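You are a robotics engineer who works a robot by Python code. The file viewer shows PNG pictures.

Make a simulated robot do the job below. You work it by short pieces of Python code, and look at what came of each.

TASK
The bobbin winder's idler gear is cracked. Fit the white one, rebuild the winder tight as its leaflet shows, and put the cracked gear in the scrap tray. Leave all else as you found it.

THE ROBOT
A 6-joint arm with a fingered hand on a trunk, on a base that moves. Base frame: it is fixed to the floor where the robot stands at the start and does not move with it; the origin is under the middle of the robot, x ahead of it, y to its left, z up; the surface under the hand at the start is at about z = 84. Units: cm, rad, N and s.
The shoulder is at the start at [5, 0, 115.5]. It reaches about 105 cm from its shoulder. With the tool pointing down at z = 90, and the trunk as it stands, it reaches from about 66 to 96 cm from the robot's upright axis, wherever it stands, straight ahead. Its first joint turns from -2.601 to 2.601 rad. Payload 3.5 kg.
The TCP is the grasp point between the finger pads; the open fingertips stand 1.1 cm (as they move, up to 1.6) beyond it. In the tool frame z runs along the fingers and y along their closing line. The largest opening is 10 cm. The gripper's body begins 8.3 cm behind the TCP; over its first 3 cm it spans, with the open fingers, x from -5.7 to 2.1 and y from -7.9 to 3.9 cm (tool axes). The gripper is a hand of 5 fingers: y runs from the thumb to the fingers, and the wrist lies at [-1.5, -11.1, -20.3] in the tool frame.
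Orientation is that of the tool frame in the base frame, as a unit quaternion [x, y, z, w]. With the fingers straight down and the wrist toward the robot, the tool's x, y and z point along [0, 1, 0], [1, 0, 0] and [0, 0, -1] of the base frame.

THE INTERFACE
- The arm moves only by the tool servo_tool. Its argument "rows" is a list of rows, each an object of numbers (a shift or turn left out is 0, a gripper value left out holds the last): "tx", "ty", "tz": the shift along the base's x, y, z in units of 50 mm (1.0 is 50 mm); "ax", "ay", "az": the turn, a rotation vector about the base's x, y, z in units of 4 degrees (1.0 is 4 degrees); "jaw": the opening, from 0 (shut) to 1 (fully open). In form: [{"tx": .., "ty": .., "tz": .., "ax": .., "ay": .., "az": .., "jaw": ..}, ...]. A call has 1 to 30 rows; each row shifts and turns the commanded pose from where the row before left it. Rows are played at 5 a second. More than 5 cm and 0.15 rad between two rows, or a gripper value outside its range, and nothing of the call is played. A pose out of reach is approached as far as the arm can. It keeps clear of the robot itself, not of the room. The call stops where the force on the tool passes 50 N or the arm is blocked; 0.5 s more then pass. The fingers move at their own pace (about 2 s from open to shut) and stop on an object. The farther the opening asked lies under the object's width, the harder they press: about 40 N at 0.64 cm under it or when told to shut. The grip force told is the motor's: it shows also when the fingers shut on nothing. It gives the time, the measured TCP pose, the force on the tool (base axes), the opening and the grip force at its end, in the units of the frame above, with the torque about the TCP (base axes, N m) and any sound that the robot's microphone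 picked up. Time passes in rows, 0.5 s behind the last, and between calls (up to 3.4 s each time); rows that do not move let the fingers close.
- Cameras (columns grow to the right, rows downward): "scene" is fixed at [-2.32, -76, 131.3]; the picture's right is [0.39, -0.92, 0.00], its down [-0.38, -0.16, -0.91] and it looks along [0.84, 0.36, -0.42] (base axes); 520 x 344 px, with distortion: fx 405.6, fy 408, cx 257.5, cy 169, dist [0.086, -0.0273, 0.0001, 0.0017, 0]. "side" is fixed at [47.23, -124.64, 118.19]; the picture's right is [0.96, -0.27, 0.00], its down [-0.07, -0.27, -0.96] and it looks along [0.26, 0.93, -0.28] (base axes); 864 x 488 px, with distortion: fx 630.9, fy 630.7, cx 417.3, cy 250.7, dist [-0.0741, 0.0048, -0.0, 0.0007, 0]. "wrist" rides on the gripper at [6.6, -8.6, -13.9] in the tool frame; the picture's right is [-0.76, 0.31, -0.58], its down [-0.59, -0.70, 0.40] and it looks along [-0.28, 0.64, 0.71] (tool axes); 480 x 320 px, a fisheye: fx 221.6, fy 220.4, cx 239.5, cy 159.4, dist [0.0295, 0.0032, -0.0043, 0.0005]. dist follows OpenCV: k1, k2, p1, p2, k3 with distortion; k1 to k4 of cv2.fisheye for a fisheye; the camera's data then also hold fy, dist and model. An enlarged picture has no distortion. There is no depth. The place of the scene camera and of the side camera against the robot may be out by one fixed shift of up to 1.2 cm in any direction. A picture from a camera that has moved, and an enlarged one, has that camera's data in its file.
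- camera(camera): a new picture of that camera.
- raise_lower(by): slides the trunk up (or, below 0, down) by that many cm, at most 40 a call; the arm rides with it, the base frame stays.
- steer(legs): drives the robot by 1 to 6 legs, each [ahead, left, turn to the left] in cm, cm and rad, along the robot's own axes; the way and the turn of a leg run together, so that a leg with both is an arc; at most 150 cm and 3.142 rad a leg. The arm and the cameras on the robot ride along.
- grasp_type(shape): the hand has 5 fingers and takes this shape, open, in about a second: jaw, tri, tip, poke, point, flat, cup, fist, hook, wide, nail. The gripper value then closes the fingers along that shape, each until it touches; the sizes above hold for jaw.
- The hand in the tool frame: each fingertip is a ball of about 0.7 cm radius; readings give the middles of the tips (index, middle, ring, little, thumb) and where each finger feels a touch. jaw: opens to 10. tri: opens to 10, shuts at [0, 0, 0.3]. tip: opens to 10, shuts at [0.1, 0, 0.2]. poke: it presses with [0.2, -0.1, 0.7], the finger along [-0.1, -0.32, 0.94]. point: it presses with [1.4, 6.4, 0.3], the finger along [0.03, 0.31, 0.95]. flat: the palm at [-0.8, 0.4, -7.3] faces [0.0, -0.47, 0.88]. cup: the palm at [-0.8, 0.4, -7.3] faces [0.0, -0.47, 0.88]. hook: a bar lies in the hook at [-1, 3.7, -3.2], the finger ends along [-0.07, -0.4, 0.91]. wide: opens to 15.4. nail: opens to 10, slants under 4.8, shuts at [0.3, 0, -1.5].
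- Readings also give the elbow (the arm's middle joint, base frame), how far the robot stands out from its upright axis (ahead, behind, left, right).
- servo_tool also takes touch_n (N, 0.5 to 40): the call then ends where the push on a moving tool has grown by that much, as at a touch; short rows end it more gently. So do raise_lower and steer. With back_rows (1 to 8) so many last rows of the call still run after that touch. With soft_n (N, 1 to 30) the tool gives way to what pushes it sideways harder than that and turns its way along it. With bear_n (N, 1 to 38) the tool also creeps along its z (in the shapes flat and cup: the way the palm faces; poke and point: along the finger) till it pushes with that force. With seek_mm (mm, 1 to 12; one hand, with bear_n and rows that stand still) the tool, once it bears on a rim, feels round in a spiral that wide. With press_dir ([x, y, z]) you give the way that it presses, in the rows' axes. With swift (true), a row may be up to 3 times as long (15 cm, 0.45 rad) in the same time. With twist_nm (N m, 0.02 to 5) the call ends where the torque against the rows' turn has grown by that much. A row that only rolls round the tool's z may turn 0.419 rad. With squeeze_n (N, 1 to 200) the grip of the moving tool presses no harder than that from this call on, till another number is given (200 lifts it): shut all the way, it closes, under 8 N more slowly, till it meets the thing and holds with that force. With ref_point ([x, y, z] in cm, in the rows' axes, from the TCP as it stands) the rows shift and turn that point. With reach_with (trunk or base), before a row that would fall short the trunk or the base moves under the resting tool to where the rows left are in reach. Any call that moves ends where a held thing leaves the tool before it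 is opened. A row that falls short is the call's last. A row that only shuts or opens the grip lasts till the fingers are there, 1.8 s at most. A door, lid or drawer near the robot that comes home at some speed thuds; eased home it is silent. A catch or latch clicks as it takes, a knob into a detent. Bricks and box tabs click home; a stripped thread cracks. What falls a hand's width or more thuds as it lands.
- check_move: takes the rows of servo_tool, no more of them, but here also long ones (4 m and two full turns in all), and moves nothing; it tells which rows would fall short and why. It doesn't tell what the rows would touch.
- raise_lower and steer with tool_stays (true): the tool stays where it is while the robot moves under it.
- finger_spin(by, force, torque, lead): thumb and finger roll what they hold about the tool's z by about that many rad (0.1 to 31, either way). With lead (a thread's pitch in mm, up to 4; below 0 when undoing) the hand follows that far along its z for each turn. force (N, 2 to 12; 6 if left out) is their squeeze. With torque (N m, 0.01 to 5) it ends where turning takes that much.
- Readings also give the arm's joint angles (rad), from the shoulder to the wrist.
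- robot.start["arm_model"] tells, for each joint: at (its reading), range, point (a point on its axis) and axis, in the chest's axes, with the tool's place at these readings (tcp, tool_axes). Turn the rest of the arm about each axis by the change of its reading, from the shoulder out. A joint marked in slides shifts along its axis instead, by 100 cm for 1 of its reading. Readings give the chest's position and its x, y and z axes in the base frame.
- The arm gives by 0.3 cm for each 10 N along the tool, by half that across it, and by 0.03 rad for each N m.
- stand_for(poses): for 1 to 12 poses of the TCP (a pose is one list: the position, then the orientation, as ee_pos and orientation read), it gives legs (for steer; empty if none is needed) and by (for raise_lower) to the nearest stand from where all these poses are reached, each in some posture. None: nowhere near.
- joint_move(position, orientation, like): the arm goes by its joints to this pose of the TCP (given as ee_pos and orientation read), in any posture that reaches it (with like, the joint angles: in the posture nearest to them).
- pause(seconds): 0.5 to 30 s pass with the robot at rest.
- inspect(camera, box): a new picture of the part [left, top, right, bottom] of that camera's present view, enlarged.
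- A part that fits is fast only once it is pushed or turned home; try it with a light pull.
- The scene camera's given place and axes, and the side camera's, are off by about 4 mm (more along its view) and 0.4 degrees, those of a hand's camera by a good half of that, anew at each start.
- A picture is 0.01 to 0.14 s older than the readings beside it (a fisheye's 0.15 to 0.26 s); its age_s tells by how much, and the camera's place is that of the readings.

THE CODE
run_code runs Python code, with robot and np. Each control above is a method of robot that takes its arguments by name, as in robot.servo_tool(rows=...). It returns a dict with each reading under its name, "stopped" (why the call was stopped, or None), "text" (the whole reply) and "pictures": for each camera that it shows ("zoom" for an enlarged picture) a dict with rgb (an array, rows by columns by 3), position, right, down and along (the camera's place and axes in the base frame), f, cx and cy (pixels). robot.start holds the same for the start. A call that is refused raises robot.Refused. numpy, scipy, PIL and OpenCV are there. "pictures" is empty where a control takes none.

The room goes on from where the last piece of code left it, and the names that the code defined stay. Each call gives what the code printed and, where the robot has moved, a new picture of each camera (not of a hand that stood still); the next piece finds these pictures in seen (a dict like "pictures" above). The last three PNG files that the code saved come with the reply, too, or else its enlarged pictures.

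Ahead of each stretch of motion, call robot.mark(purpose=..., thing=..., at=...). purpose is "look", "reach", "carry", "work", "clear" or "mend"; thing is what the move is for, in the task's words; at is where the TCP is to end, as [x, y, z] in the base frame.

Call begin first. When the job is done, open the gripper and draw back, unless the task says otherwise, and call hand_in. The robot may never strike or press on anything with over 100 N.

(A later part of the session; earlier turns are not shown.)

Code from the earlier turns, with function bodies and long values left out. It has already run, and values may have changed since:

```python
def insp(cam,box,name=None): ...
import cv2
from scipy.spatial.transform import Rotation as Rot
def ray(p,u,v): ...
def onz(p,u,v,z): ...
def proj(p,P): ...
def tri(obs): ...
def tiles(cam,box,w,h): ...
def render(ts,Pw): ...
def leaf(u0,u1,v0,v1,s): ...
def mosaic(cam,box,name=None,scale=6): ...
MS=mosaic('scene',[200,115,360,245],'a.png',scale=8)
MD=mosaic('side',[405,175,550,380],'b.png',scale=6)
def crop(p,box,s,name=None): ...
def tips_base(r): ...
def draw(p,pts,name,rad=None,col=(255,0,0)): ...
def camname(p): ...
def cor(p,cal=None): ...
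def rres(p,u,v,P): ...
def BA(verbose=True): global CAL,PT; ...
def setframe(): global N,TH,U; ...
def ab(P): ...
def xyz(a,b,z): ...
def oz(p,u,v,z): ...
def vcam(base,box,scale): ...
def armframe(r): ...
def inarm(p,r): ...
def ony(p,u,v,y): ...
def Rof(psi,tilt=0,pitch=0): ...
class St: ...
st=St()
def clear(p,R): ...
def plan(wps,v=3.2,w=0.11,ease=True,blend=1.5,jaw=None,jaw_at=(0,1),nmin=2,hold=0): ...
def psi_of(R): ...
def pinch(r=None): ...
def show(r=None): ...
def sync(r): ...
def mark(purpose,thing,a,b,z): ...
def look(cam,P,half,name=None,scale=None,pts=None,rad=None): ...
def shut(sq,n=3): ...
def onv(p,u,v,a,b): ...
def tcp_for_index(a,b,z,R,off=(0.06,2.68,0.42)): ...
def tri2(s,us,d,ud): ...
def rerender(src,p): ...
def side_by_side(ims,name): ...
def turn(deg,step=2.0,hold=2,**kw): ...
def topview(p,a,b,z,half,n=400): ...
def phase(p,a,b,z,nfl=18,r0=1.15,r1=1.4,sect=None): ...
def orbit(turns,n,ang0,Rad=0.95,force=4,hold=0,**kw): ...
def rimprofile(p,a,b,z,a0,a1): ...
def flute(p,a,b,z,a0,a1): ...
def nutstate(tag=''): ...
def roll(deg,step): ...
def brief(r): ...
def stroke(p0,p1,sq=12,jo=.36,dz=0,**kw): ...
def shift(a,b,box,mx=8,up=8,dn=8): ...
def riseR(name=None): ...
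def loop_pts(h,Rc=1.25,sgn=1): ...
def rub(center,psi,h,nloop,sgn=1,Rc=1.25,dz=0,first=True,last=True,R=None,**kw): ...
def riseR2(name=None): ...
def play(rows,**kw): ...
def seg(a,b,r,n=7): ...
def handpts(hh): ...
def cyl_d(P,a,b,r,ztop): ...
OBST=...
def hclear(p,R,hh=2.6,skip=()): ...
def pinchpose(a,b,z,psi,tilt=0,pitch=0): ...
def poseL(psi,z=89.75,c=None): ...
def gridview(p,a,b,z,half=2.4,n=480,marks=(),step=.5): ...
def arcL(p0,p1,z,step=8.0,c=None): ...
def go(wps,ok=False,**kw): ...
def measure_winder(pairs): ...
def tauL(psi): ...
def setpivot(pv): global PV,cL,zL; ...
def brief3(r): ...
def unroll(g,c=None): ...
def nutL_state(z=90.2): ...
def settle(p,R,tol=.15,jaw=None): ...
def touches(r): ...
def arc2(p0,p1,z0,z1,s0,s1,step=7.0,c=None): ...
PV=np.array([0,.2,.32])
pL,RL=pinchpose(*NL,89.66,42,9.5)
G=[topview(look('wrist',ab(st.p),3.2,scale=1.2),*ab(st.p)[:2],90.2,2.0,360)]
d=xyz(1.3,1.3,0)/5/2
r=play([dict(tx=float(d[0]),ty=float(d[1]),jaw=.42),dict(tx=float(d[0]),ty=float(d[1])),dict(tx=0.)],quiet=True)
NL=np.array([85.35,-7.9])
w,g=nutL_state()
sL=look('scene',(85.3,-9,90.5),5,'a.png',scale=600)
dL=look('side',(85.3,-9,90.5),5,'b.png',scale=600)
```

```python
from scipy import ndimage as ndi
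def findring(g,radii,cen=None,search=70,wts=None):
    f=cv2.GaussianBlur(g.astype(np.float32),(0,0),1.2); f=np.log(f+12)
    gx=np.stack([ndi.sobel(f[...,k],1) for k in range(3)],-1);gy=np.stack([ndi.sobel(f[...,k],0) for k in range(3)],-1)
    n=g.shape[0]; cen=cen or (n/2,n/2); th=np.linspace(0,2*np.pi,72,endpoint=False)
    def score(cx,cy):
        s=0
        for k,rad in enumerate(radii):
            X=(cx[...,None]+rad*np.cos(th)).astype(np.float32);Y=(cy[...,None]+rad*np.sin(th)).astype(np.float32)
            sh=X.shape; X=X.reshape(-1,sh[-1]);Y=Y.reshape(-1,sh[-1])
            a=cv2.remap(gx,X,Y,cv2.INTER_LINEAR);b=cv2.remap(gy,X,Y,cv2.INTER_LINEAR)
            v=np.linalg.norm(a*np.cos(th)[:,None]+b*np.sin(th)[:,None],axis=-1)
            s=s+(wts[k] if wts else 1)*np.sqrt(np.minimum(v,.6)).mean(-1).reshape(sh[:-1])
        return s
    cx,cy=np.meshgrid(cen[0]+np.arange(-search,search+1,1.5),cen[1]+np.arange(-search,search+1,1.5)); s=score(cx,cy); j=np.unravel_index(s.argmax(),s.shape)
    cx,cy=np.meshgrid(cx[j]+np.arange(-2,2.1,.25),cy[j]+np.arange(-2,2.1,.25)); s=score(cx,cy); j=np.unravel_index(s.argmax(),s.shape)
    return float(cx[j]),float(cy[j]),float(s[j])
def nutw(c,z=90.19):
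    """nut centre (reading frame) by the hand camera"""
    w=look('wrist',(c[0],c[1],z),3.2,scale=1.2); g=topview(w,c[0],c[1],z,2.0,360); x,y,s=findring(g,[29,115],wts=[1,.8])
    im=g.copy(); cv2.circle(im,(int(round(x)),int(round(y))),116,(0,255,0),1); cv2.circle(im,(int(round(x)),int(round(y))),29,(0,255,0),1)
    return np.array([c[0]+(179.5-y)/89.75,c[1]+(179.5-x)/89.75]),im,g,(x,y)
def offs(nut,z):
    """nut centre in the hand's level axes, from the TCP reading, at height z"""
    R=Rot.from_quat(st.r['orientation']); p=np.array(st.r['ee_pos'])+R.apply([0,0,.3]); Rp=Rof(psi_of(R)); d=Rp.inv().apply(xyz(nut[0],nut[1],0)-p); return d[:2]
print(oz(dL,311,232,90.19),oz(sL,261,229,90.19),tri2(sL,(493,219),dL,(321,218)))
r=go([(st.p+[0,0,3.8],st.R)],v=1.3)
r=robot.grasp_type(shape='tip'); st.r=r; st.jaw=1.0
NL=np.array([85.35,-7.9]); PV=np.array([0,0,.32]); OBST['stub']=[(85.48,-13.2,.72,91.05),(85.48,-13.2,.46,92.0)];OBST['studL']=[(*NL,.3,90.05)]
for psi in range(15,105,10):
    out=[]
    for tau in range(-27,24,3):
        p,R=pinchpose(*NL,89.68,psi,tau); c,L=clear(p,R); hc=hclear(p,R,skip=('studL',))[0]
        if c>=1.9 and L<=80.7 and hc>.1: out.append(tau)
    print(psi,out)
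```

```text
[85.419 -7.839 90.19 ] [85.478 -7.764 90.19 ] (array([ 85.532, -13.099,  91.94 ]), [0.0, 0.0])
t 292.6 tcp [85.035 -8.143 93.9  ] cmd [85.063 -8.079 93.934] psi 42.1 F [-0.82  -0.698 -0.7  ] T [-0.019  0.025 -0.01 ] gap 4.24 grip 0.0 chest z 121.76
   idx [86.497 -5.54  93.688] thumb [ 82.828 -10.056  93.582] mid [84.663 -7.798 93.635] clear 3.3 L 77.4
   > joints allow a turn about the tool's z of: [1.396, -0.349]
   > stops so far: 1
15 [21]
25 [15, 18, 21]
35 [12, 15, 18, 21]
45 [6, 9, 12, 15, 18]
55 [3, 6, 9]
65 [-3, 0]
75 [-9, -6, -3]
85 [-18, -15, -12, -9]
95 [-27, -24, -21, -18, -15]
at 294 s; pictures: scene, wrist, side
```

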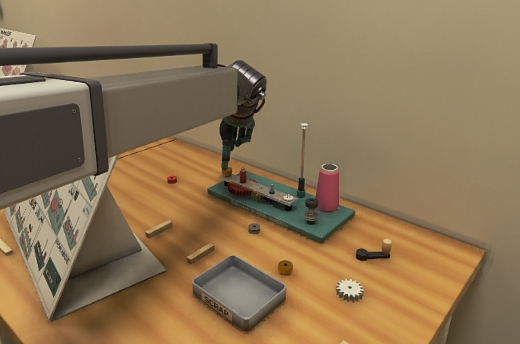

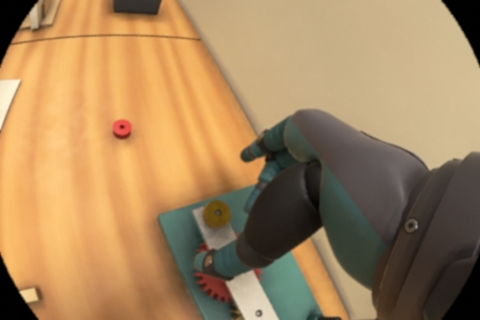

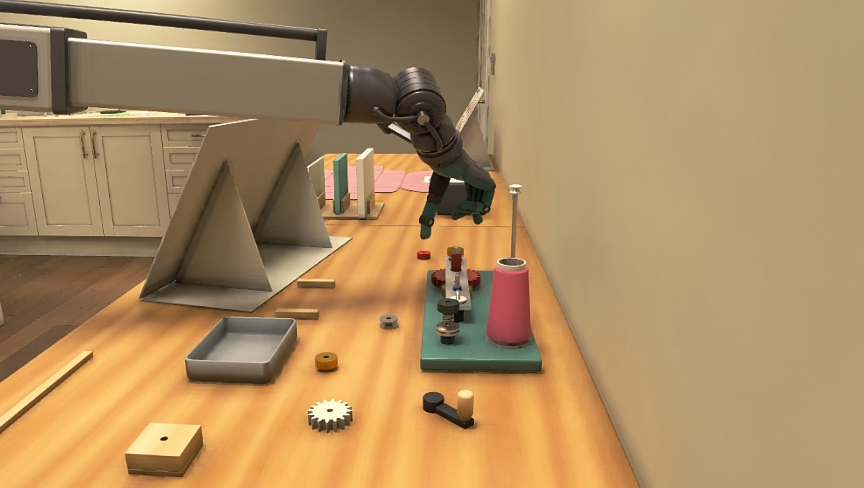

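```python
def tauL(psi): return float(np.interp(psi,[20,25,48,55,65,75,85,95],[18.5,16,14,9,1.5,-4.5,-11,-18]))
cL=np.array([85.42,-7.85]); zL=89.7
pL,RL=poseL(25,zL,cL)
mark('reach','left thumb nut',*ab(pL))
r=go([(pL+[0,0,2.5],RL),(pL,RL)],v=1.1,w=.08,blend=.5,jaw=.38,jaw_at=(0,.5),hold=2)
nut,im,g0,c0=nutw(NL); print(nut,'nut in hand axes',offs(nut,0),r['fingertips'][0],r['fingertips'][4])
side_by_side([im],'a.png')
dL=look('side',(*NL,90.3),4,'b.png',scale=560,pts=tips_base(r)[[0,4]],rad=.7)
```

```text
t 295.9 tcp [85.455 -8.012 90.08 ] cmd [85.442 -7.952 89.984] psi 25.2 F [-0.316 -0.001 -0.7  ] T [-0.003  0.009  0.   ] gap 3.91 grip 0.1 chest z 121.76
   idx [87.793 -6.851 89.751] thumb [82.984 -9.056 89.78 ] mid [85.389 -7.954 89.765] clear 2.4 L 76.6
   > mean force: [0.26, 0.73, 0.12]
   > joints allow a turn about the tool's z of: [1.222, -0.698]
   > stops so far: 1
[85.417 -7.677] nut in hand axes [0.236 0.108] [-0.04, 2.61, 0.33] [0.02, -2.68, 0.32]
at 296 s; pictures: scene, wrist, side, a.png, b.png
```

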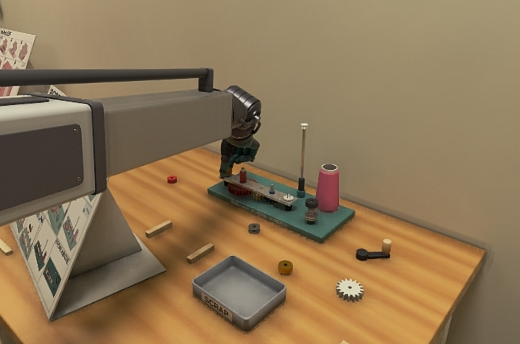

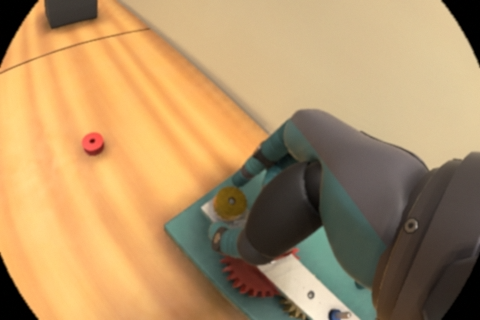

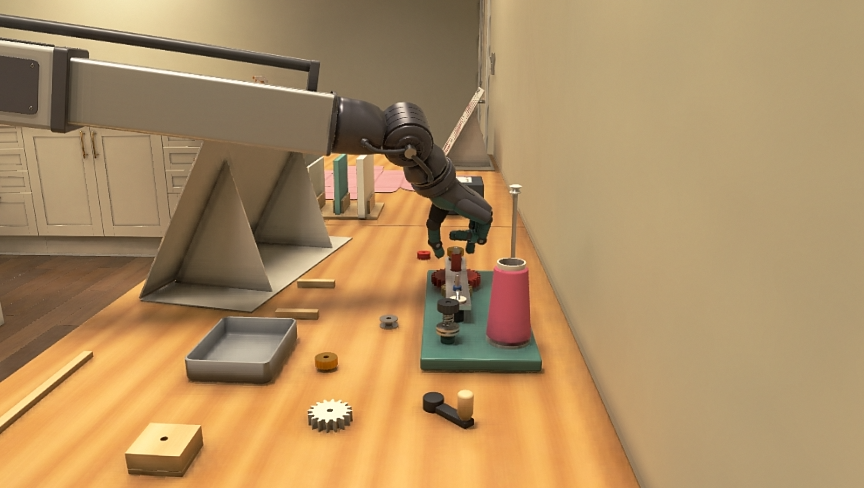

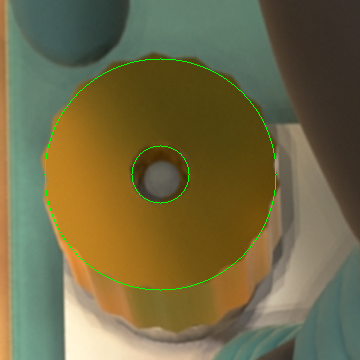

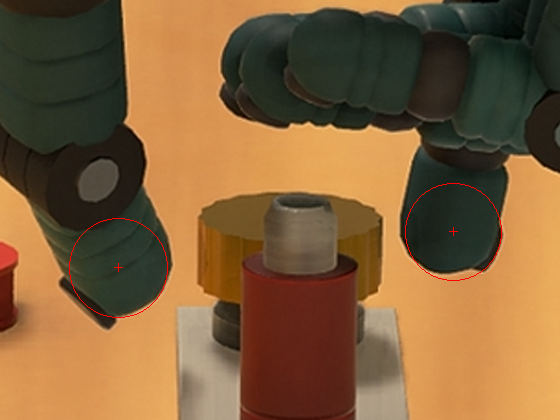

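```python
def phase_w(g,c):
    th=np.radians(np.arange(0,360,1.)); rr=np.linspace(104,128,25)
    X=(c[0]-rr[:,None]*np.sin(th)).astype(np.float32); Y=(c[1]-rr[:,None]*np.cos(th)).astype(np.float32)
    f=np.log(cv2.remap(g,X,Y,cv2.INTER_CUBIC).astype(np.float32)+12); gr=np.linalg.norm(np.gradient(f,axis=0),axis=-1)
    gr=ndi.gaussian_filter(gr,(.8,.6)); best=[]
    for ph in np.arange(0,20,.5):
        u=((np.degrees(th)-ph)%20)/20; rad=119.-4.2*np.sin(np.pi*u)
        best.append(np.sqrt(np.minimum(ndi.map_coordinates(gr,[rad-104,np.arange(360)],order=1),.12)).mean())
    best=np.array(best); return float(np.arange(0,20,.5)[best.argmax()]),round(float(best.max()-best.min()),3)
def step_report(r,c,z=90.19):
    nut,im,g,cc=nutw(c,z); Rp=Rof(psi_of(st.R)); F=Rp.inv().apply(r.get('mean force',r['force'])); f=r['fingertips']
    print('psi %.0f Tz %.2f Fx %.1f Fy %.1f Fz %.1f grip %.0f idx %s th %s nut in hand %s phase %s z %.2f'%(psi_of(st.R),r['wrist_torque'][2],F[0],F[1],-F[2],r['grip_force'],f[0],f[4],offs(nut,0).round(2),phase_w(g,cc),r['ee_pos'][2]))
    return im,F
print(phase_w(g0,c0))
zL=89.55
r=play([dict(tz=-.03,jaw=0.)]+[dict(tx=0.)]*7,squeeze_n=28,quiet=True); im,F=step_report(r,NL); G=[im]
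mark('work','left thumb nut',*ab(poseL(85,zL,cL)[0]))
ps=25
def torque_steps(ps,targets,sq=None,z=90.19):
    for p1 in targets:
        kw=dict(squeeze_n=sq) if sq else {}
        r=play(arcL(ps,p1,zL,4),twist_nm=.7,quiet=True,**kw); ps=p1; im,F=step_report(r,NL,z); G.append(im)
        if r['stopped'] or np.hypot(F[0],F[1])>8 or abs(r['fingertips'][4][0])>1.0 or r['finger_gap']<1.1: print('halt',r['stopped']); break
    return ps
ps=torque_steps(ps,[35,43,50])
side_by_side(G,'a.png')
```

```text
(4.0, 0.052)
psi 25 Tz -0.04 Fx -0.2 Fy 0.1 Fz 0.1 grip 28 idx [0.05, 1.46, 0.33] th [-0.02, -1.65, 0.21] nut in hand [0.23 0.01] phase (3.5, 0.037) z 90.08
psi 35 Tz -0.15 Fx -4.0 Fy -0.9 Fz 0.3 grip 28 idx [0.05, 1.46, 0.33] th [0.33, -1.67, 0.25] nut in hand [0.2  0.15] phase (6.5, 0.03) z 89.93
psi 43 Tz -0.30 Fx -5.4 Fy -0.8 Fz 0.5 grip 28 idx [0.05, 1.46, 0.33] th [0.38, -1.76, 0.36] nut in hand [ 0.34 -0.02] phase (5.5, 0.041) z 89.94
psi 50 Tz -0.31 Fx -4.6 Fy -0.3 Fz -0.0 grip 28 idx [-0.03, 1.6, 0.3] th [0.39, -1.65, 0.29] nut in hand [0.28 0.06] phase (10.0, 0.039) z 89.93
at 301 s; pictures: scene, wrist, side, a.png
```

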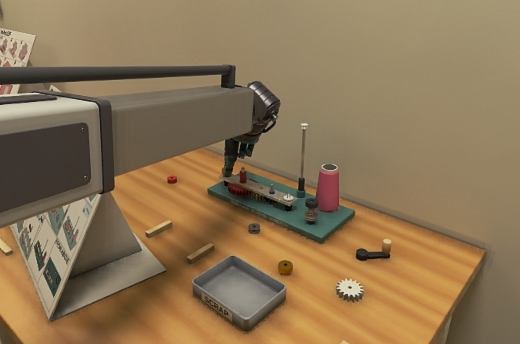

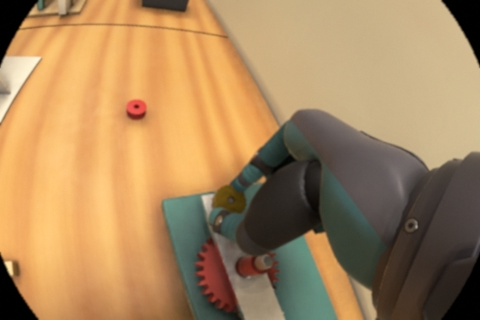

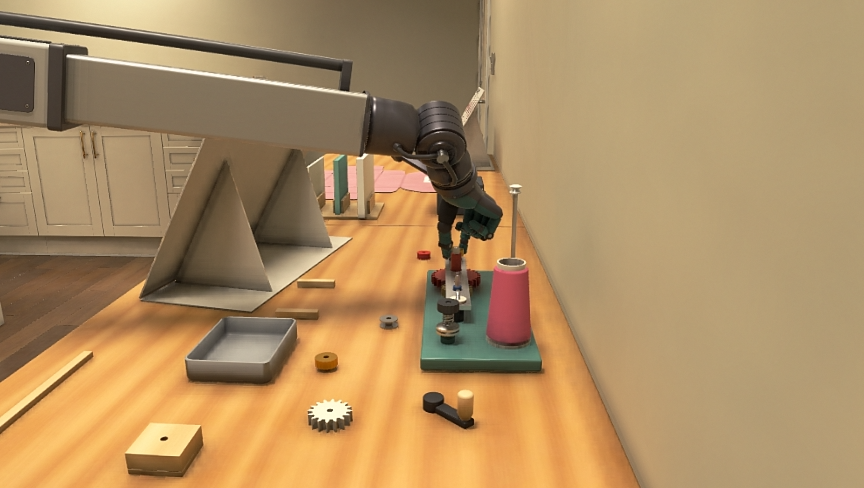

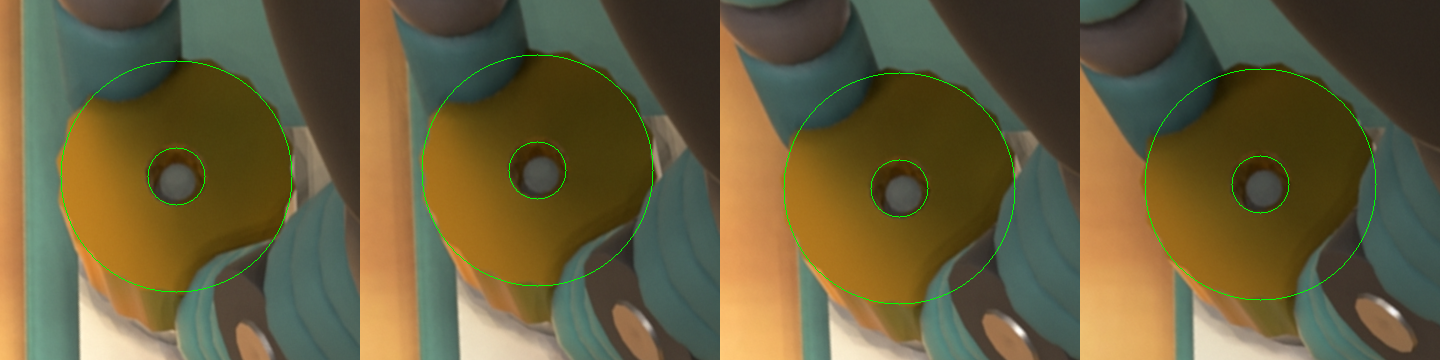

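```python
G=[]
ps=torque_steps(ps,[58,66,75,84,92])
side_by_side(G[-4:],'a.png')
```

```text
psi 58 Tz -0.25 Fx -0.1 Fy 0.7 Fz 1.8 grip 28 idx [-0.03, 1.6, 0.3] th [0.03, -1.62, 0.22] nut in hand [0.23 0.05] phase (8.5, 0.024) z 89.91
psi 66 Tz -0.19 Fx -0.1 Fy -1.0 Fz 1.4 grip 28 idx [-0.03, 1.6, 0.3] th [0.03, -1.62, 0.22] nut in hand [ 0.26 -0.08] phase (15.5, 0.029) z 89.92
psi 75 Tz -0.21 Fx -0.2 Fy -2.1 Fz 1.8 grip 28 idx [0.05, 1.62, 0.26] th [0.01, -1.72, 0.34] nut in hand [ 0.08 -0.05] phase (6.0, 0.032) z 90.00
psi 84 Tz -0.19 Fx 0.4 Fy -1.1 Fz 0.3 grip 28 idx [0.05, 1.62, 0.26] th [-0.16, -1.65, 0.31] nut in hand [0.1  0.02] phase (15.0, 0.032) z 90.00
psi 92 Tz -0.19 Fx 0.6 Fy 1.3 Fz 0.5 grip 28 idx [0.05, 1.62, 0.26] th [-0.15, -1.6, 0.25] nut in hand [ 0.16 -0.02] phase (9.0, 0.03) z 90.00
at 306 s; pictures: scene, wrist, side, a.png
```

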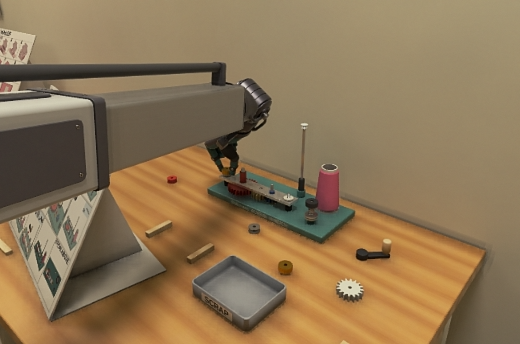

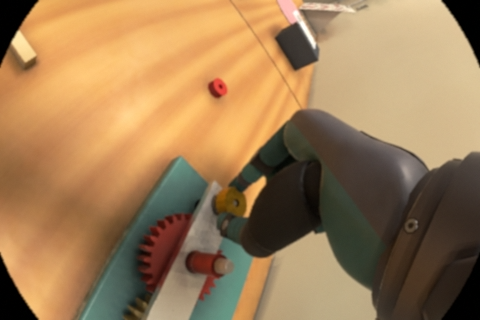

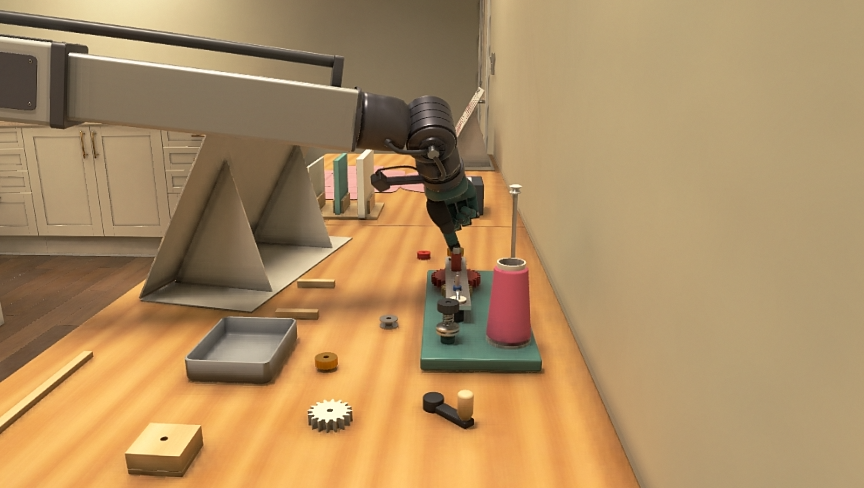

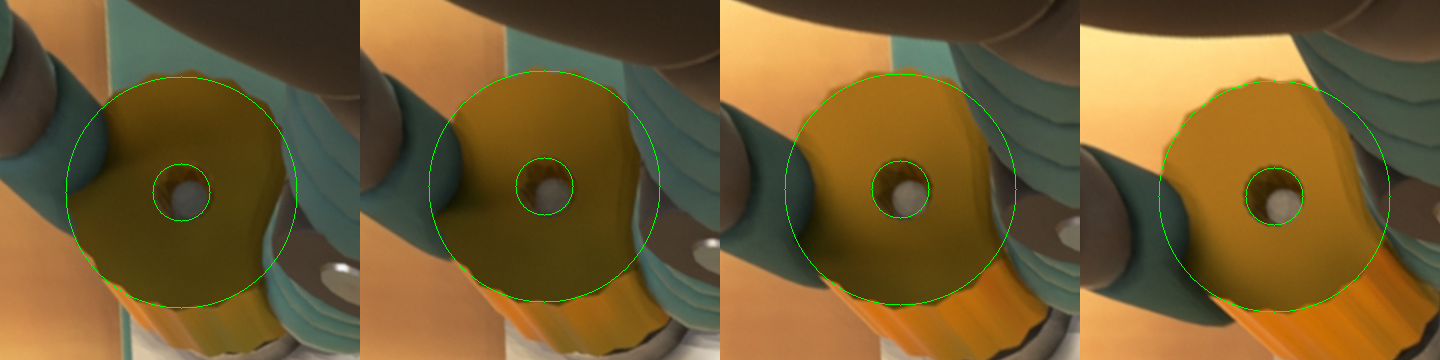

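```python
dL0=look('side',(*NL,90.3),3,'b.png',scale=600)
def strokeL(p0,p1,z,sq,jo=.35,dz=0,**kw):
    a0=psi_of(st.R)
    r=play([dict(jaw=jo)],quiet=True) if False else None
    r=play([dict(jaw=jo)]+arcL(a0,p0,z,8),quiet=True)
    if r['stopped']: raise RuntimeError(r['stopped'])
    r=play([dict(jaw=0.)]+arcL(p0,p1,z+dz,8),squeeze_n=sq,quiet=True,**kw)
    return r
G=[]
for sq in (22,13):
    r=strokeL(23,93,zL,sq); im,F=step_report(r,NL); G.append(im); print(r['time'],r['stopped'])
    if r['stopped'] or np.hypot(F[0],F[1])>8: break
dL=look('side',(*NL,90.3),3,'c.png',scale=600)
side_by_side(G,'a.png')
```

```text
psi 93 Tz -0.09 Fx 0.9 Fy 0.1 Fz 0.5 grip 22 idx [0.06, 1.61, 0.24] th [0.05, -1.66, 0.14] nut in hand [-0.04 -0.15] phase (12.0, 0.027) z 89.95
313.4 None
psi 93 Tz -0.02 Fx 1.7 Fy -2.5 Fz 1.8 grip 12 idx [0.01, 1.74, 0.28] th [0.01, -1.72, 0.28] nut in hand [ 0.11 -0.08] phase (19.5, 0.028) z 89.90
321.0 None
at 321 s; pictures: scene, wrist, side, b.png, c.png, a.png
```

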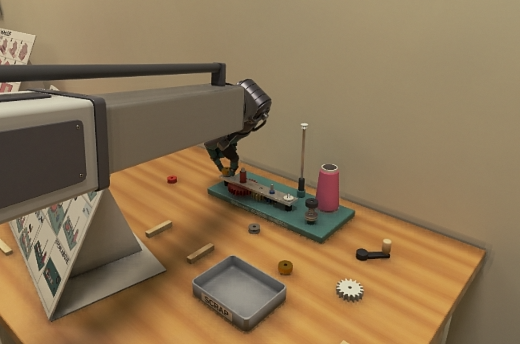

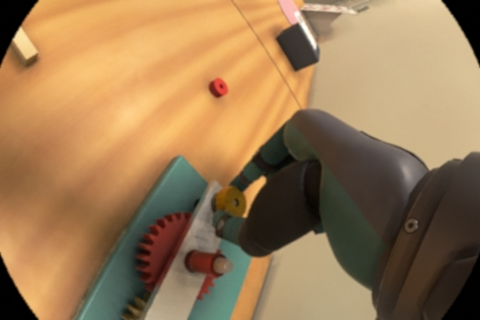

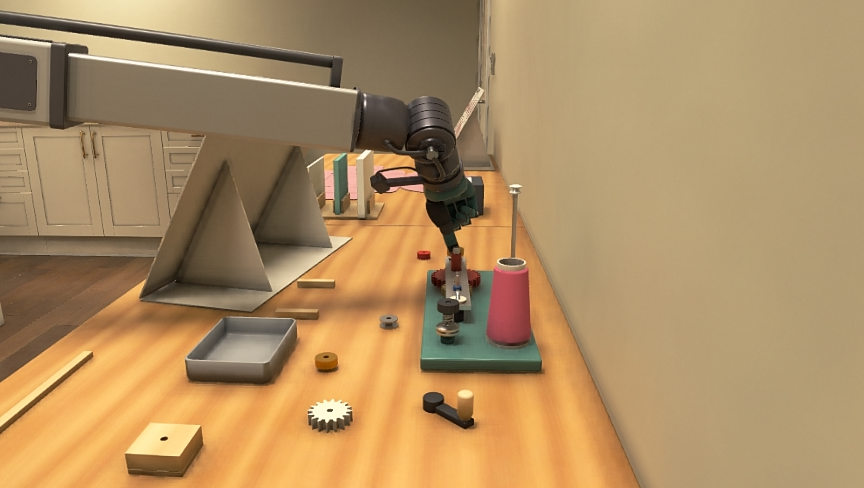

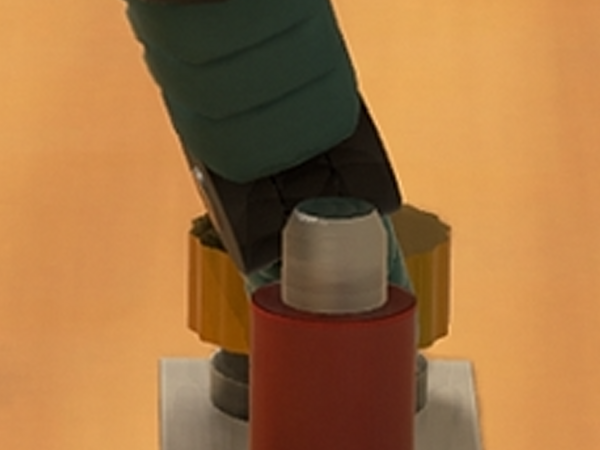

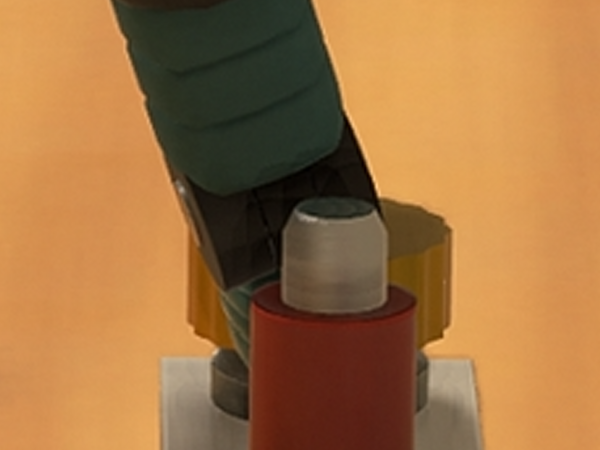

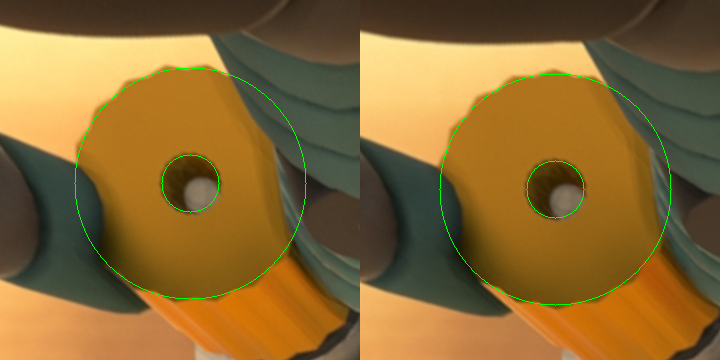

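```python
def edgeL(d):
    g=np.asarray(d['rgb']).astype(float)[...,0]; out=[]
    for x in range(412,442,2):
        col=ndi.gaussian_filter1d(g[120:260,x],1); gr=np.diff(col); j=gr.argmin(); out.append(120+j)
    return float(np.mean(out))
E0=edgeL(dL); print(edgeL(dL0),E0)
def riseL(name=None):
    d=look('side',(*NL,90.3),3,name,scale=600); return .055+(E0-edgeL(d))/96
def strokeL(p0,p1,z,sq,jo=.35,dz=0,step=14,**kw):
    r=play([dict(jaw=jo)]+arcL(psi_of(st.R),p0,z,step),quiet=True,swift=step>8)
    if r['stopped']: raise RuntimeError(r['stopped'])
    return play([dict(jaw=0.)]+arcL(p0,p1,z+dz,step),squeeze_n=sq,quiet=True,swift=step>8,**kw)
rise=.055; hist=[]
for k in range(8):
    r=strokeL(22,94,zL+rise+.03,10); v=riseL(); F=Rof(94).inv().apply(r['force'])
    print('t %.1f rise %.3f F'%(r['time'],v),F.round(1),'Tz',r['wrist_torque'][2],'tips',r['fingertips'][0],r['fingertips'][4],'z',r['ee_pos'][2],r['stopped'])
    rise=v if abs(v-rise-.02)<.05 else rise+.02
    if r['stopped'] or np.hypot(F[0],F[1])>7 or r['finger_gap']<1.2: break
riseL('b.png'); im,F=step_report(r,NL,90.19+rise); side_by_side([im],'a.png')
```

```text
211.0 209.2
t 327.1 rise 0.065 F [ 0.1  1.1 -1. ] Tz -0.05 tips [0.1, 1.48, 0.26] [0.15, -1.9, 0.25] z 90.04 None
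t 333.3 rise 0.085 F [-1.  -1.  -1.8] Tz -0.04 tips [-0.03, 1.62, 0.31] [-0.08, -1.79, 0.24] z 89.92 None
t 339.2 rise 0.104 F [ 1.3 -0.1 -0.1] Tz -0.03 tips [0.01, 1.65, 0.28] [-0.08, -1.87, 0.32] z 90.05 None
t 344.9 rise 0.123 F [ 0.1 -2.1 -1.2] Tz -0.02 tips [0.02, 1.64, 0.29] [0.06, -1.78, 0.39] z 90.0 None
t 350.9 rise 0.140 F [ 1.4 -0.2  0.2] Tz -0.03 tips [-0.04, 1.65, 0.37] [-0.07, -1.74, 0.29] z 90.09 None
t 360.5 rise 0.157 F [ 1.2  0.8 -2.3] Tz 0.0 tips [-0.09, 1.7, 0.36] [0.13, -1.82, 0.39] z 90.11 None
t 366.8 rise 0.172 F [-1.4 -1.2 -0.1] Tz 0.0 tips [0.1, 1.69, 0.28] [-0.01, -1.64, 0.23] z 90.02 None
t 373.6 rise 0.192 F [ 4.3 -2.4 -1.6] Tz -0.01 tips [0.07, 1.82, 0.29] [0.26, -1.7, 0.25] z 90.03 None
psi 94 Tz -0.01 Fx 4.3 Fy -2.4 Fz 1.6 grip 10 idx [0.07, 1.82, 0.29] th [0.26, -1.7, 0.25] nut in hand [-0.07 -0.04] phase (16.5, 0.026) z 90.03
at 374 s; pictures: scene, wrist, side, b.png, a.png
```

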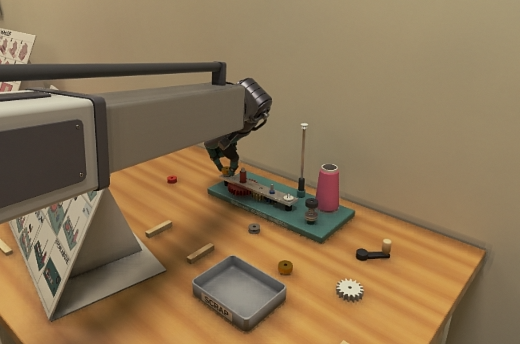

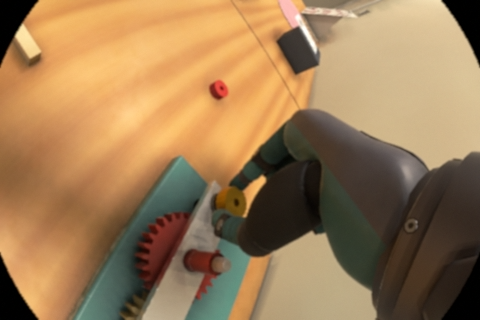

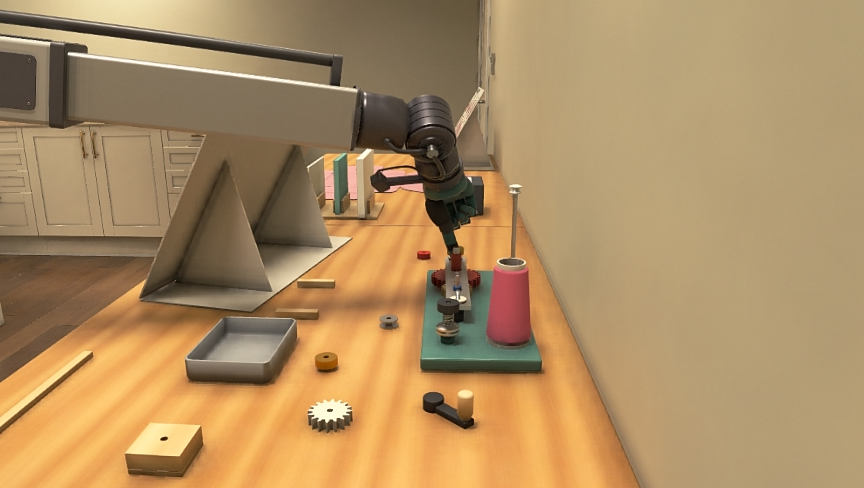

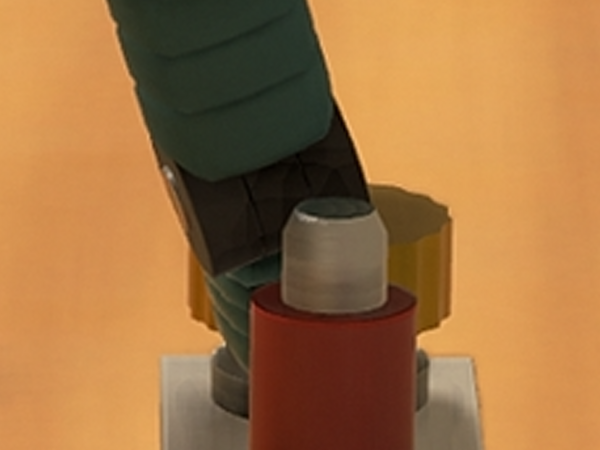

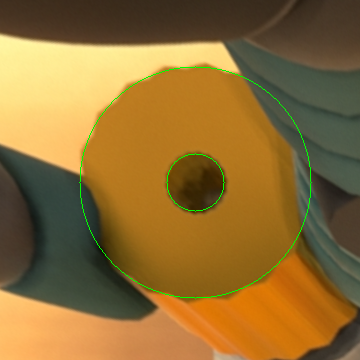

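```python
cL=cL+[.08,0]; prev=[rise]
for k in range(14):
    r=strokeL(22,94,zL+rise+.08,10); v=riseL(); F=Rof(94).inv().apply(r['force'])
    print('t %.1f rise %.3f F'%(r['time'],v),F.round(1),'Tz',r['wrist_torque'][2],'tips',r['fingertips'][0],r['fingertips'][4],'z',r['ee_pos'][2],r['stopped'],[l for l in r['text'].split('\n') if l.startswith('heard')])
    odd=abs(v-rise-.018)>.03; rise=v if not odd else rise+.018; prev.append(v)
    if r['stopped'] or odd or np.hypot(F[0],F[1])>7 or r['finger_gap']<1.2 or v>.40 or (len(prev)>3 and prev[-1]-prev[-3]<.012): break
riseL('b.png'); im,F=step_report(r,NL,90.19+rise); side_by_side([im],'a.png')
```

```text
t 380.9 rise 0.211 F [-2.1  1.7  0.1] Tz -0.03 tips [-0.01, 1.71, 0.27] [-0.04, -1.7, 0.33] z 90.06 None []
t 386.9 rise 0.227 F [0.4 1.9 0.9] Tz -0.05 tips [0.03, 1.57, 0.27] [0.01, -1.79, 0.14] z 90.04 None []
t 393.1 rise 0.244 F [-0.5  1.5 -1. ] Tz -0.03 tips [0.06, 1.64, 0.29] [0.14, -1.73, 0.23] z 90.13 None []
t 399.6 rise 0.263 F [-1.5  1.4 -0.1] Tz -0.03 tips [-0.02, 1.58, 0.34] [0.11, -1.87, 0.31] z 90.15 None []
t 405.8 rise 0.284 F [-1.9  4.4 -1.4] Tz -0.03 tips [0.1, 1.49, 0.29] [0.02, -1.89, 0.35] z 90.22 None []
t 412.4 rise 0.300 F [-0.1 -0.3 -1.7] Tz -0.04 tips [0.01, 1.72, 0.4] [0.13, -1.71, 0.21] z 90.31 None []
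t 418.5 rise 0.325 F [ 1.3  1.4 -0.2] Tz -0.05 tips [-0.01, 1.66, 0.31] [0.06, -1.72, 0.23] z 90.2 None []
t 425.1 rise 0.338 F [1.1 1.8 0.3] Tz 0.0 tips [0.04, 1.64, 0.35] [0.14, -1.83, 0.3] z 90.33 None []
t 430.9 rise 0.356 F [1.1 1.  0.3] Tz -0.06 tips [0.15, 1.66, 0.34] [0.14, -1.78, 0.31] z 90.3 None []
t 436.6 rise 0.372 F [ 1.2 -0.6 -0.1] Tz -0.03 tips [0.16, 1.58, 0.32] [0.03, -1.87, 0.29] z 90.36 None []
t 443.1 rise 0.395 F [ 0.9  1.3 -0.5] Tz -0.05 tips [0.24, 1.61, 0.27] [-0.01, -1.92, 0.08] z 90.38 None []
t 449.0 rise 0.529 F [ 1.1  2.7 -1. ] Tz -0.01 tips [0.13, 1.49, 0.28] [0.15, -1.82, 0.35] z 90.37 None []
psi 94 Tz -0.01 Fx 1.1 Fy 2.7 Fz 1.0 grip 10 idx [0.13, 1.49, 0.28] th [0.15, -1.82, 0.35] nut in hand [ 0.25 -0.2 ] phase (10.0, 0.006) z 90.37
at 449 s; pictures: scene, wrist, side, b.png, a.png
```

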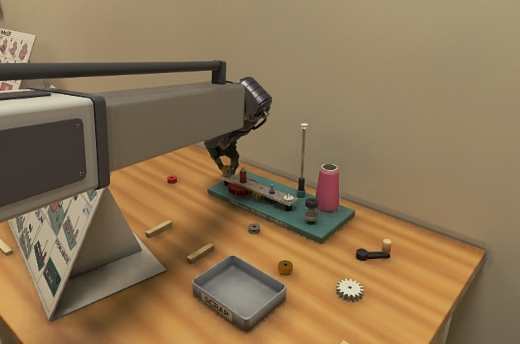

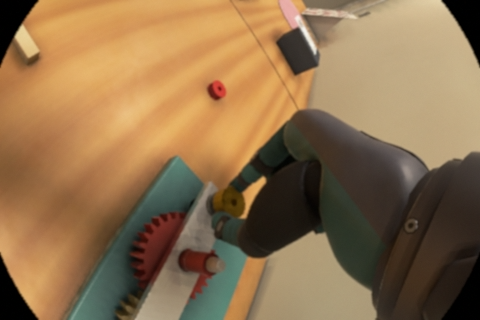

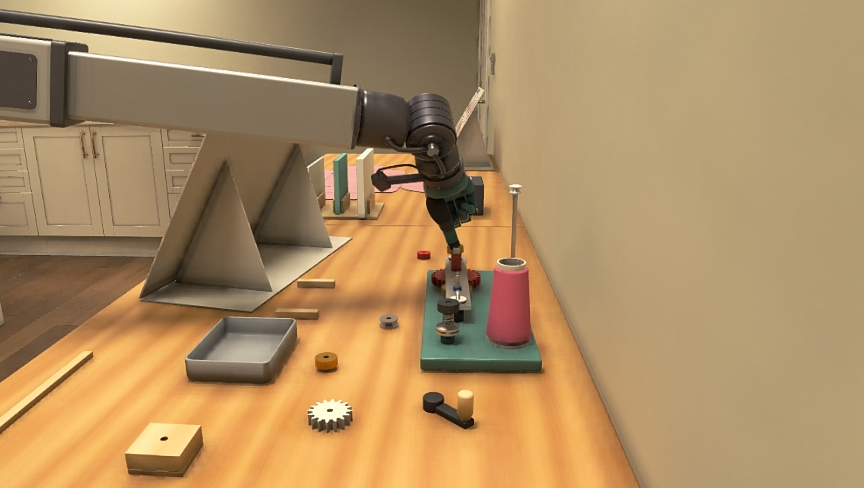

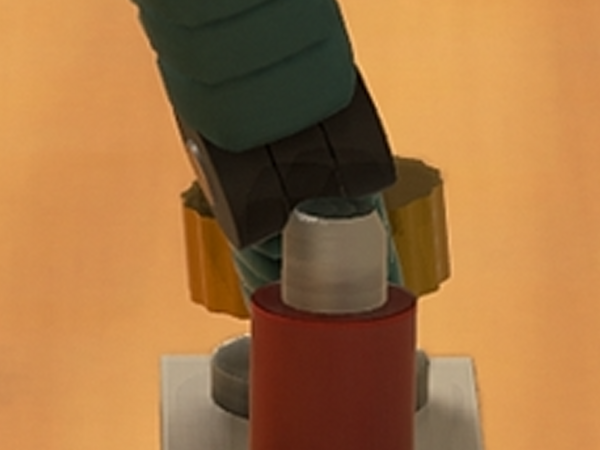

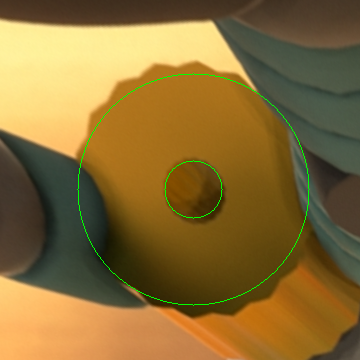

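```python
mark('carry','left thumb nut',70.4,-26.5,85.4)
r=go([(st.p+[0,0,2.4],st.R)],v=.5,ok=True,servo=dict(touch_n=6))
sA=look('scene',(*NL,91),4,'a.png',scale=600); dA=look('side',(*NL,91.5),4,'b.png',scale=600)
```

```text
t 450.9 tcp [85.398 -7.937 92.73 ] cmd [85.411 -7.857 92.734] psi 94.3 F [0.253 0.19  0.4  ] T [ 0.    -0.032 -0.02 ] gap 1.74 grip 9.7 chest z 121.63
   idx [85.245 -6.454 92.425] thumb [85.643 -9.813 92.425] mid [85.444 -8.134 92.425] clear 3.3 L 79.0
   > touch: [[-0.02, 1.07, 0.33], -, -, -, [0.08, -1.3, 0.3]]
   > joints allow a turn about the tool's z of: [2.793, -0.175]
   > stops so far: 1
at 451 s; pictures: scene, wrist, side, a.png, b.png
```

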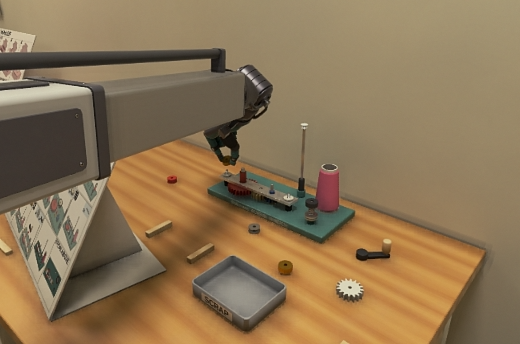

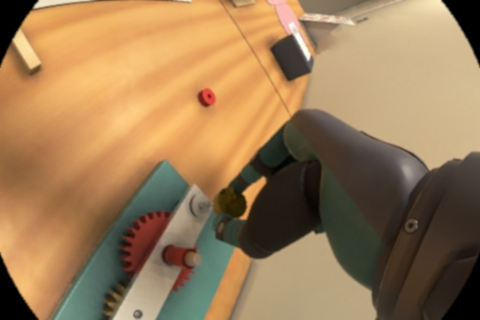

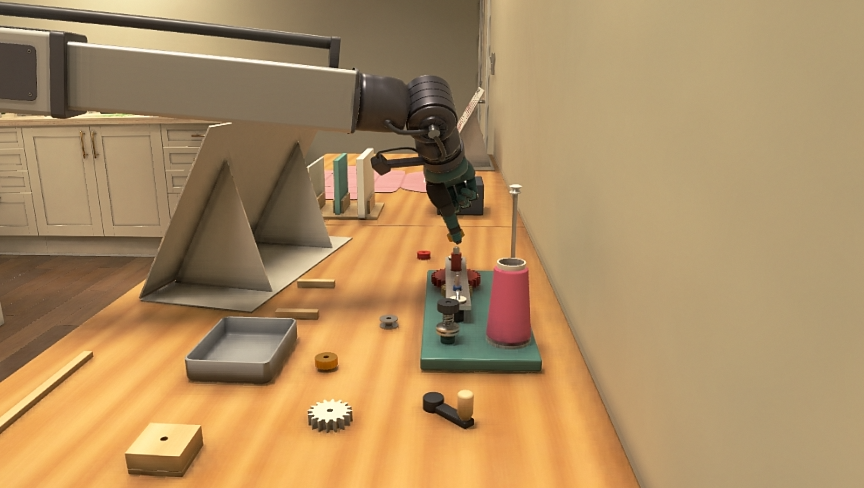

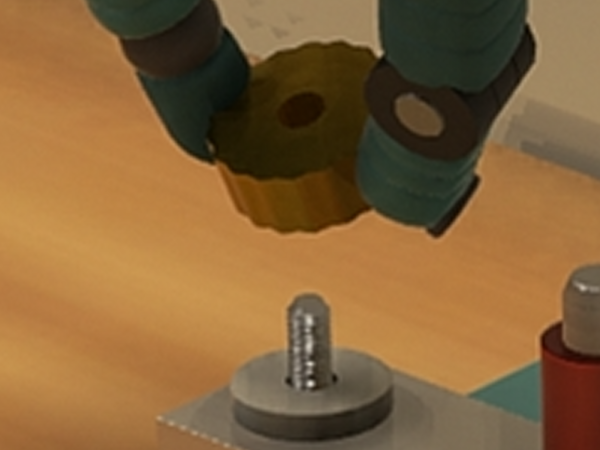

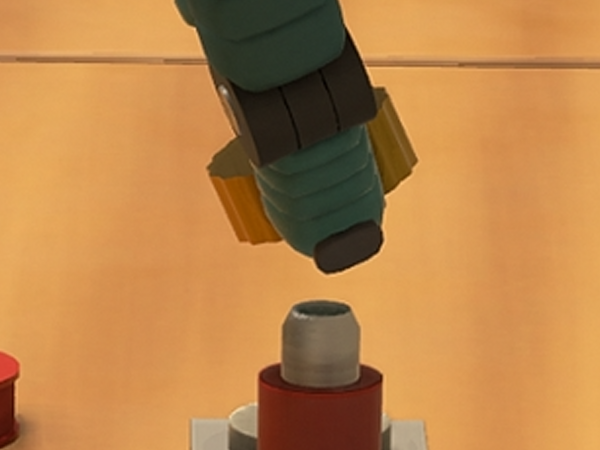

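```python
nR=look('side',(70.4,-37.5,85.3),3,scale=480); nRs=look('scene',(70.4,-37.5,85.3),3,scale=480)
side_by_side([nR['rgb'],nRs['rgb']],'c.png')
Rp=Rof(12,5)
r=go([(st.p+xyz(-.8,-.3,2.2),st.R),(xyz(77,-18,94.5),Rof(48,0)),(xyz(70.4,-26.6,90),Rp),(xyz(70.4,-26.6,86.4),Rp)],v=2.8,blend=2)
dA=look('side',(70.4,-26.6,86),3.5,'b.png',scale=560); sA=look('scene',(70.4,-26.6,86),3.5,'a.png',scale=560)
```

```text
t 455.6 tcp [ 70.402 -26.66   86.3  ] cmd [ 70.405 -26.615  86.384] psi 12.2 F [ 0.382 -0.821 -0.4  ] T [ 0.035 -0.009 -0.01 ] gap 1.74 grip 9.4 chest z 121.63
   idx [ 71.827 -26.195  86.04 ] thumb [ 68.498 -26.935  86.051] mid [ 70.163 -26.565  86.046] clear 8.0 L 56.7
   > touch: [[0.0, 1.14, 0.32], -, -, -, [0.11, -1.39, 0.34]]
   > joints allow a turn about the tool's z of: [2.967, -2.967]
   > stops so far: 1
at 456 s; pictures: scene, wrist, side, c.png, b.png, a.png
```

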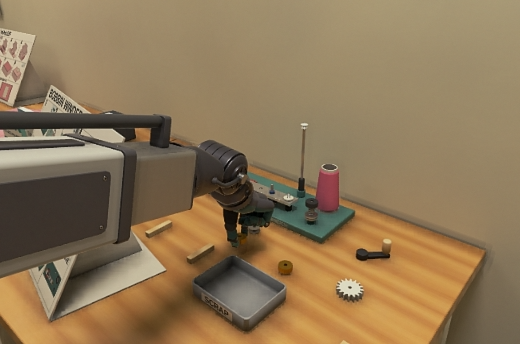

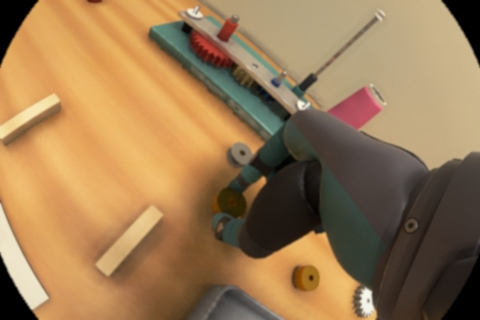

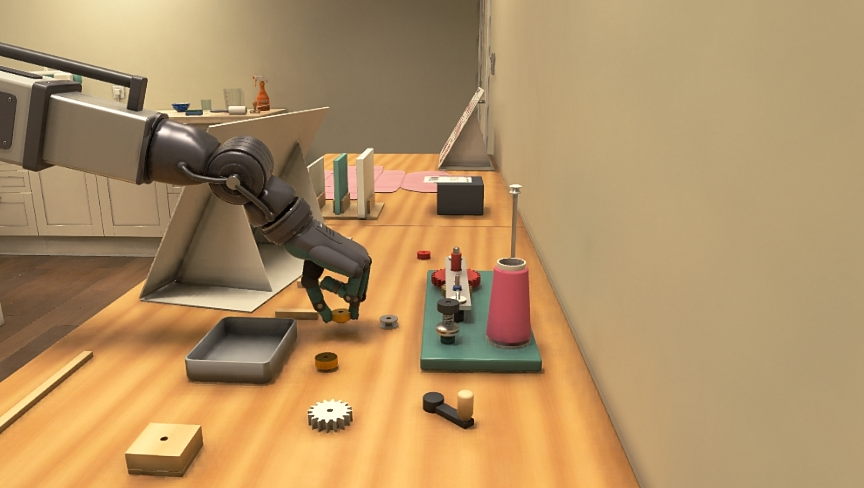

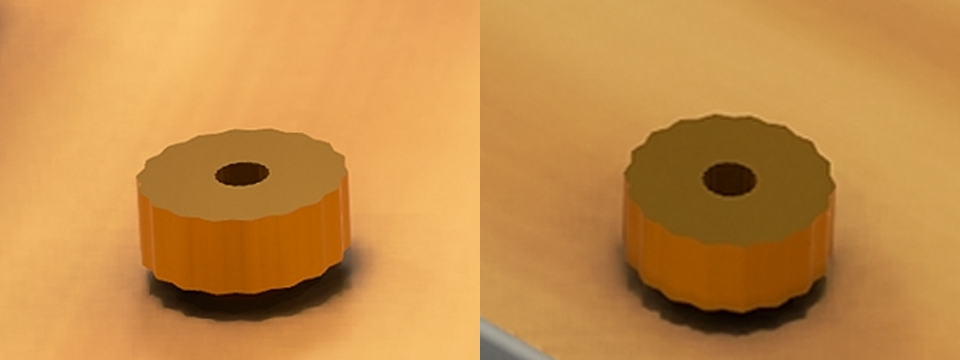

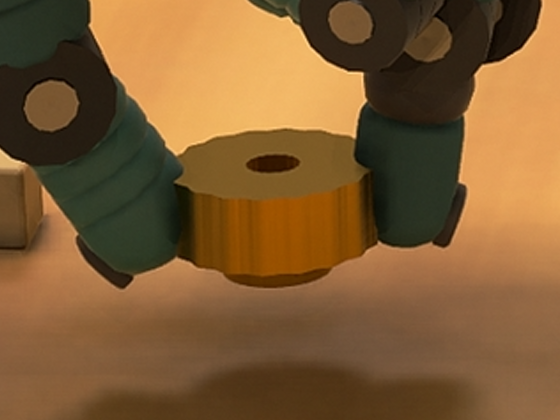

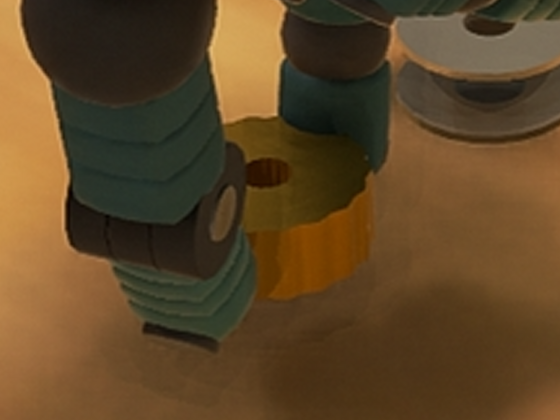

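```python
print('nutR parked',tri2(nRs,(729-480,179),nR,(242,174)))
r=go([(xyz(70.4,-26.6,85.15),st.R)],v=.22,ease=False,ok=True,servo=dict(touch_n=2.5))
mark('clear','left thumb nut',70.4,-26.6,89)
r=play([dict(jaw=.38)],quiet=True)
r=go([(st.p+[0,0,4.5],st.R),(xyz(77,-23,95),Rof(6,4))],v=2.6,blend=1.5)
Z=crop(MS,(200,480,620,720),3.2,'a.png')
Z2=crop(MD,(150,530,480,830),3.2,'b.png')
```

```text
nutR parked (array([ 70.387, -37.576,  85.454]), [0.01, 0.01])
t 457.6 tcp [ 70.367 -26.682  85.33 ] cmd [ 70.405 -26.615  85.334] psi 12.2 F [-0.441 -0.57   0.   ] T [-0.028 -0.041 -0.01 ] gap 1.74 grip 9.9 chest z 121.63
   idx [ 71.793 -26.217  85.07 ] thumb [ 68.464 -26.957  85.081] mid [ 70.128 -26.587  85.076] clear 8.3 L 56.9
   > touch: [[0.08, 0.99, 0.3], -, -, -, [0.19, -1.41, 0.28]]
   > joints allow a turn about the tool's z of: [2.967, -2.967]
   > stops so far: 1
   > stopped in row 6: the force on the tool changed by as much as was asked; the commanded pose now lies on the row's line, as far along as the tool got
t 464.7 tcp [ 77.034 -23.102  95.39 ] cmd [ 76.989 -22.978  94.984] psi 6.1 F [-0.002  0.949  0.   ] T [ 0.028  0.01  -0.01 ] gap 3.21 grip 0.0 chest z 121.63
   idx [ 79.642 -22.843  94.972] thumb [ 74.343 -23.33   95.169] mid [ 76.993 -23.087  95.07 ] clear 6.1 L 61.8
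   > joints allow a turn about the tool's z of: [2.269, -2.269]
   > stops so far: 1
at 465 s; pictures: scene, wrist, side, a.png, b.png
```

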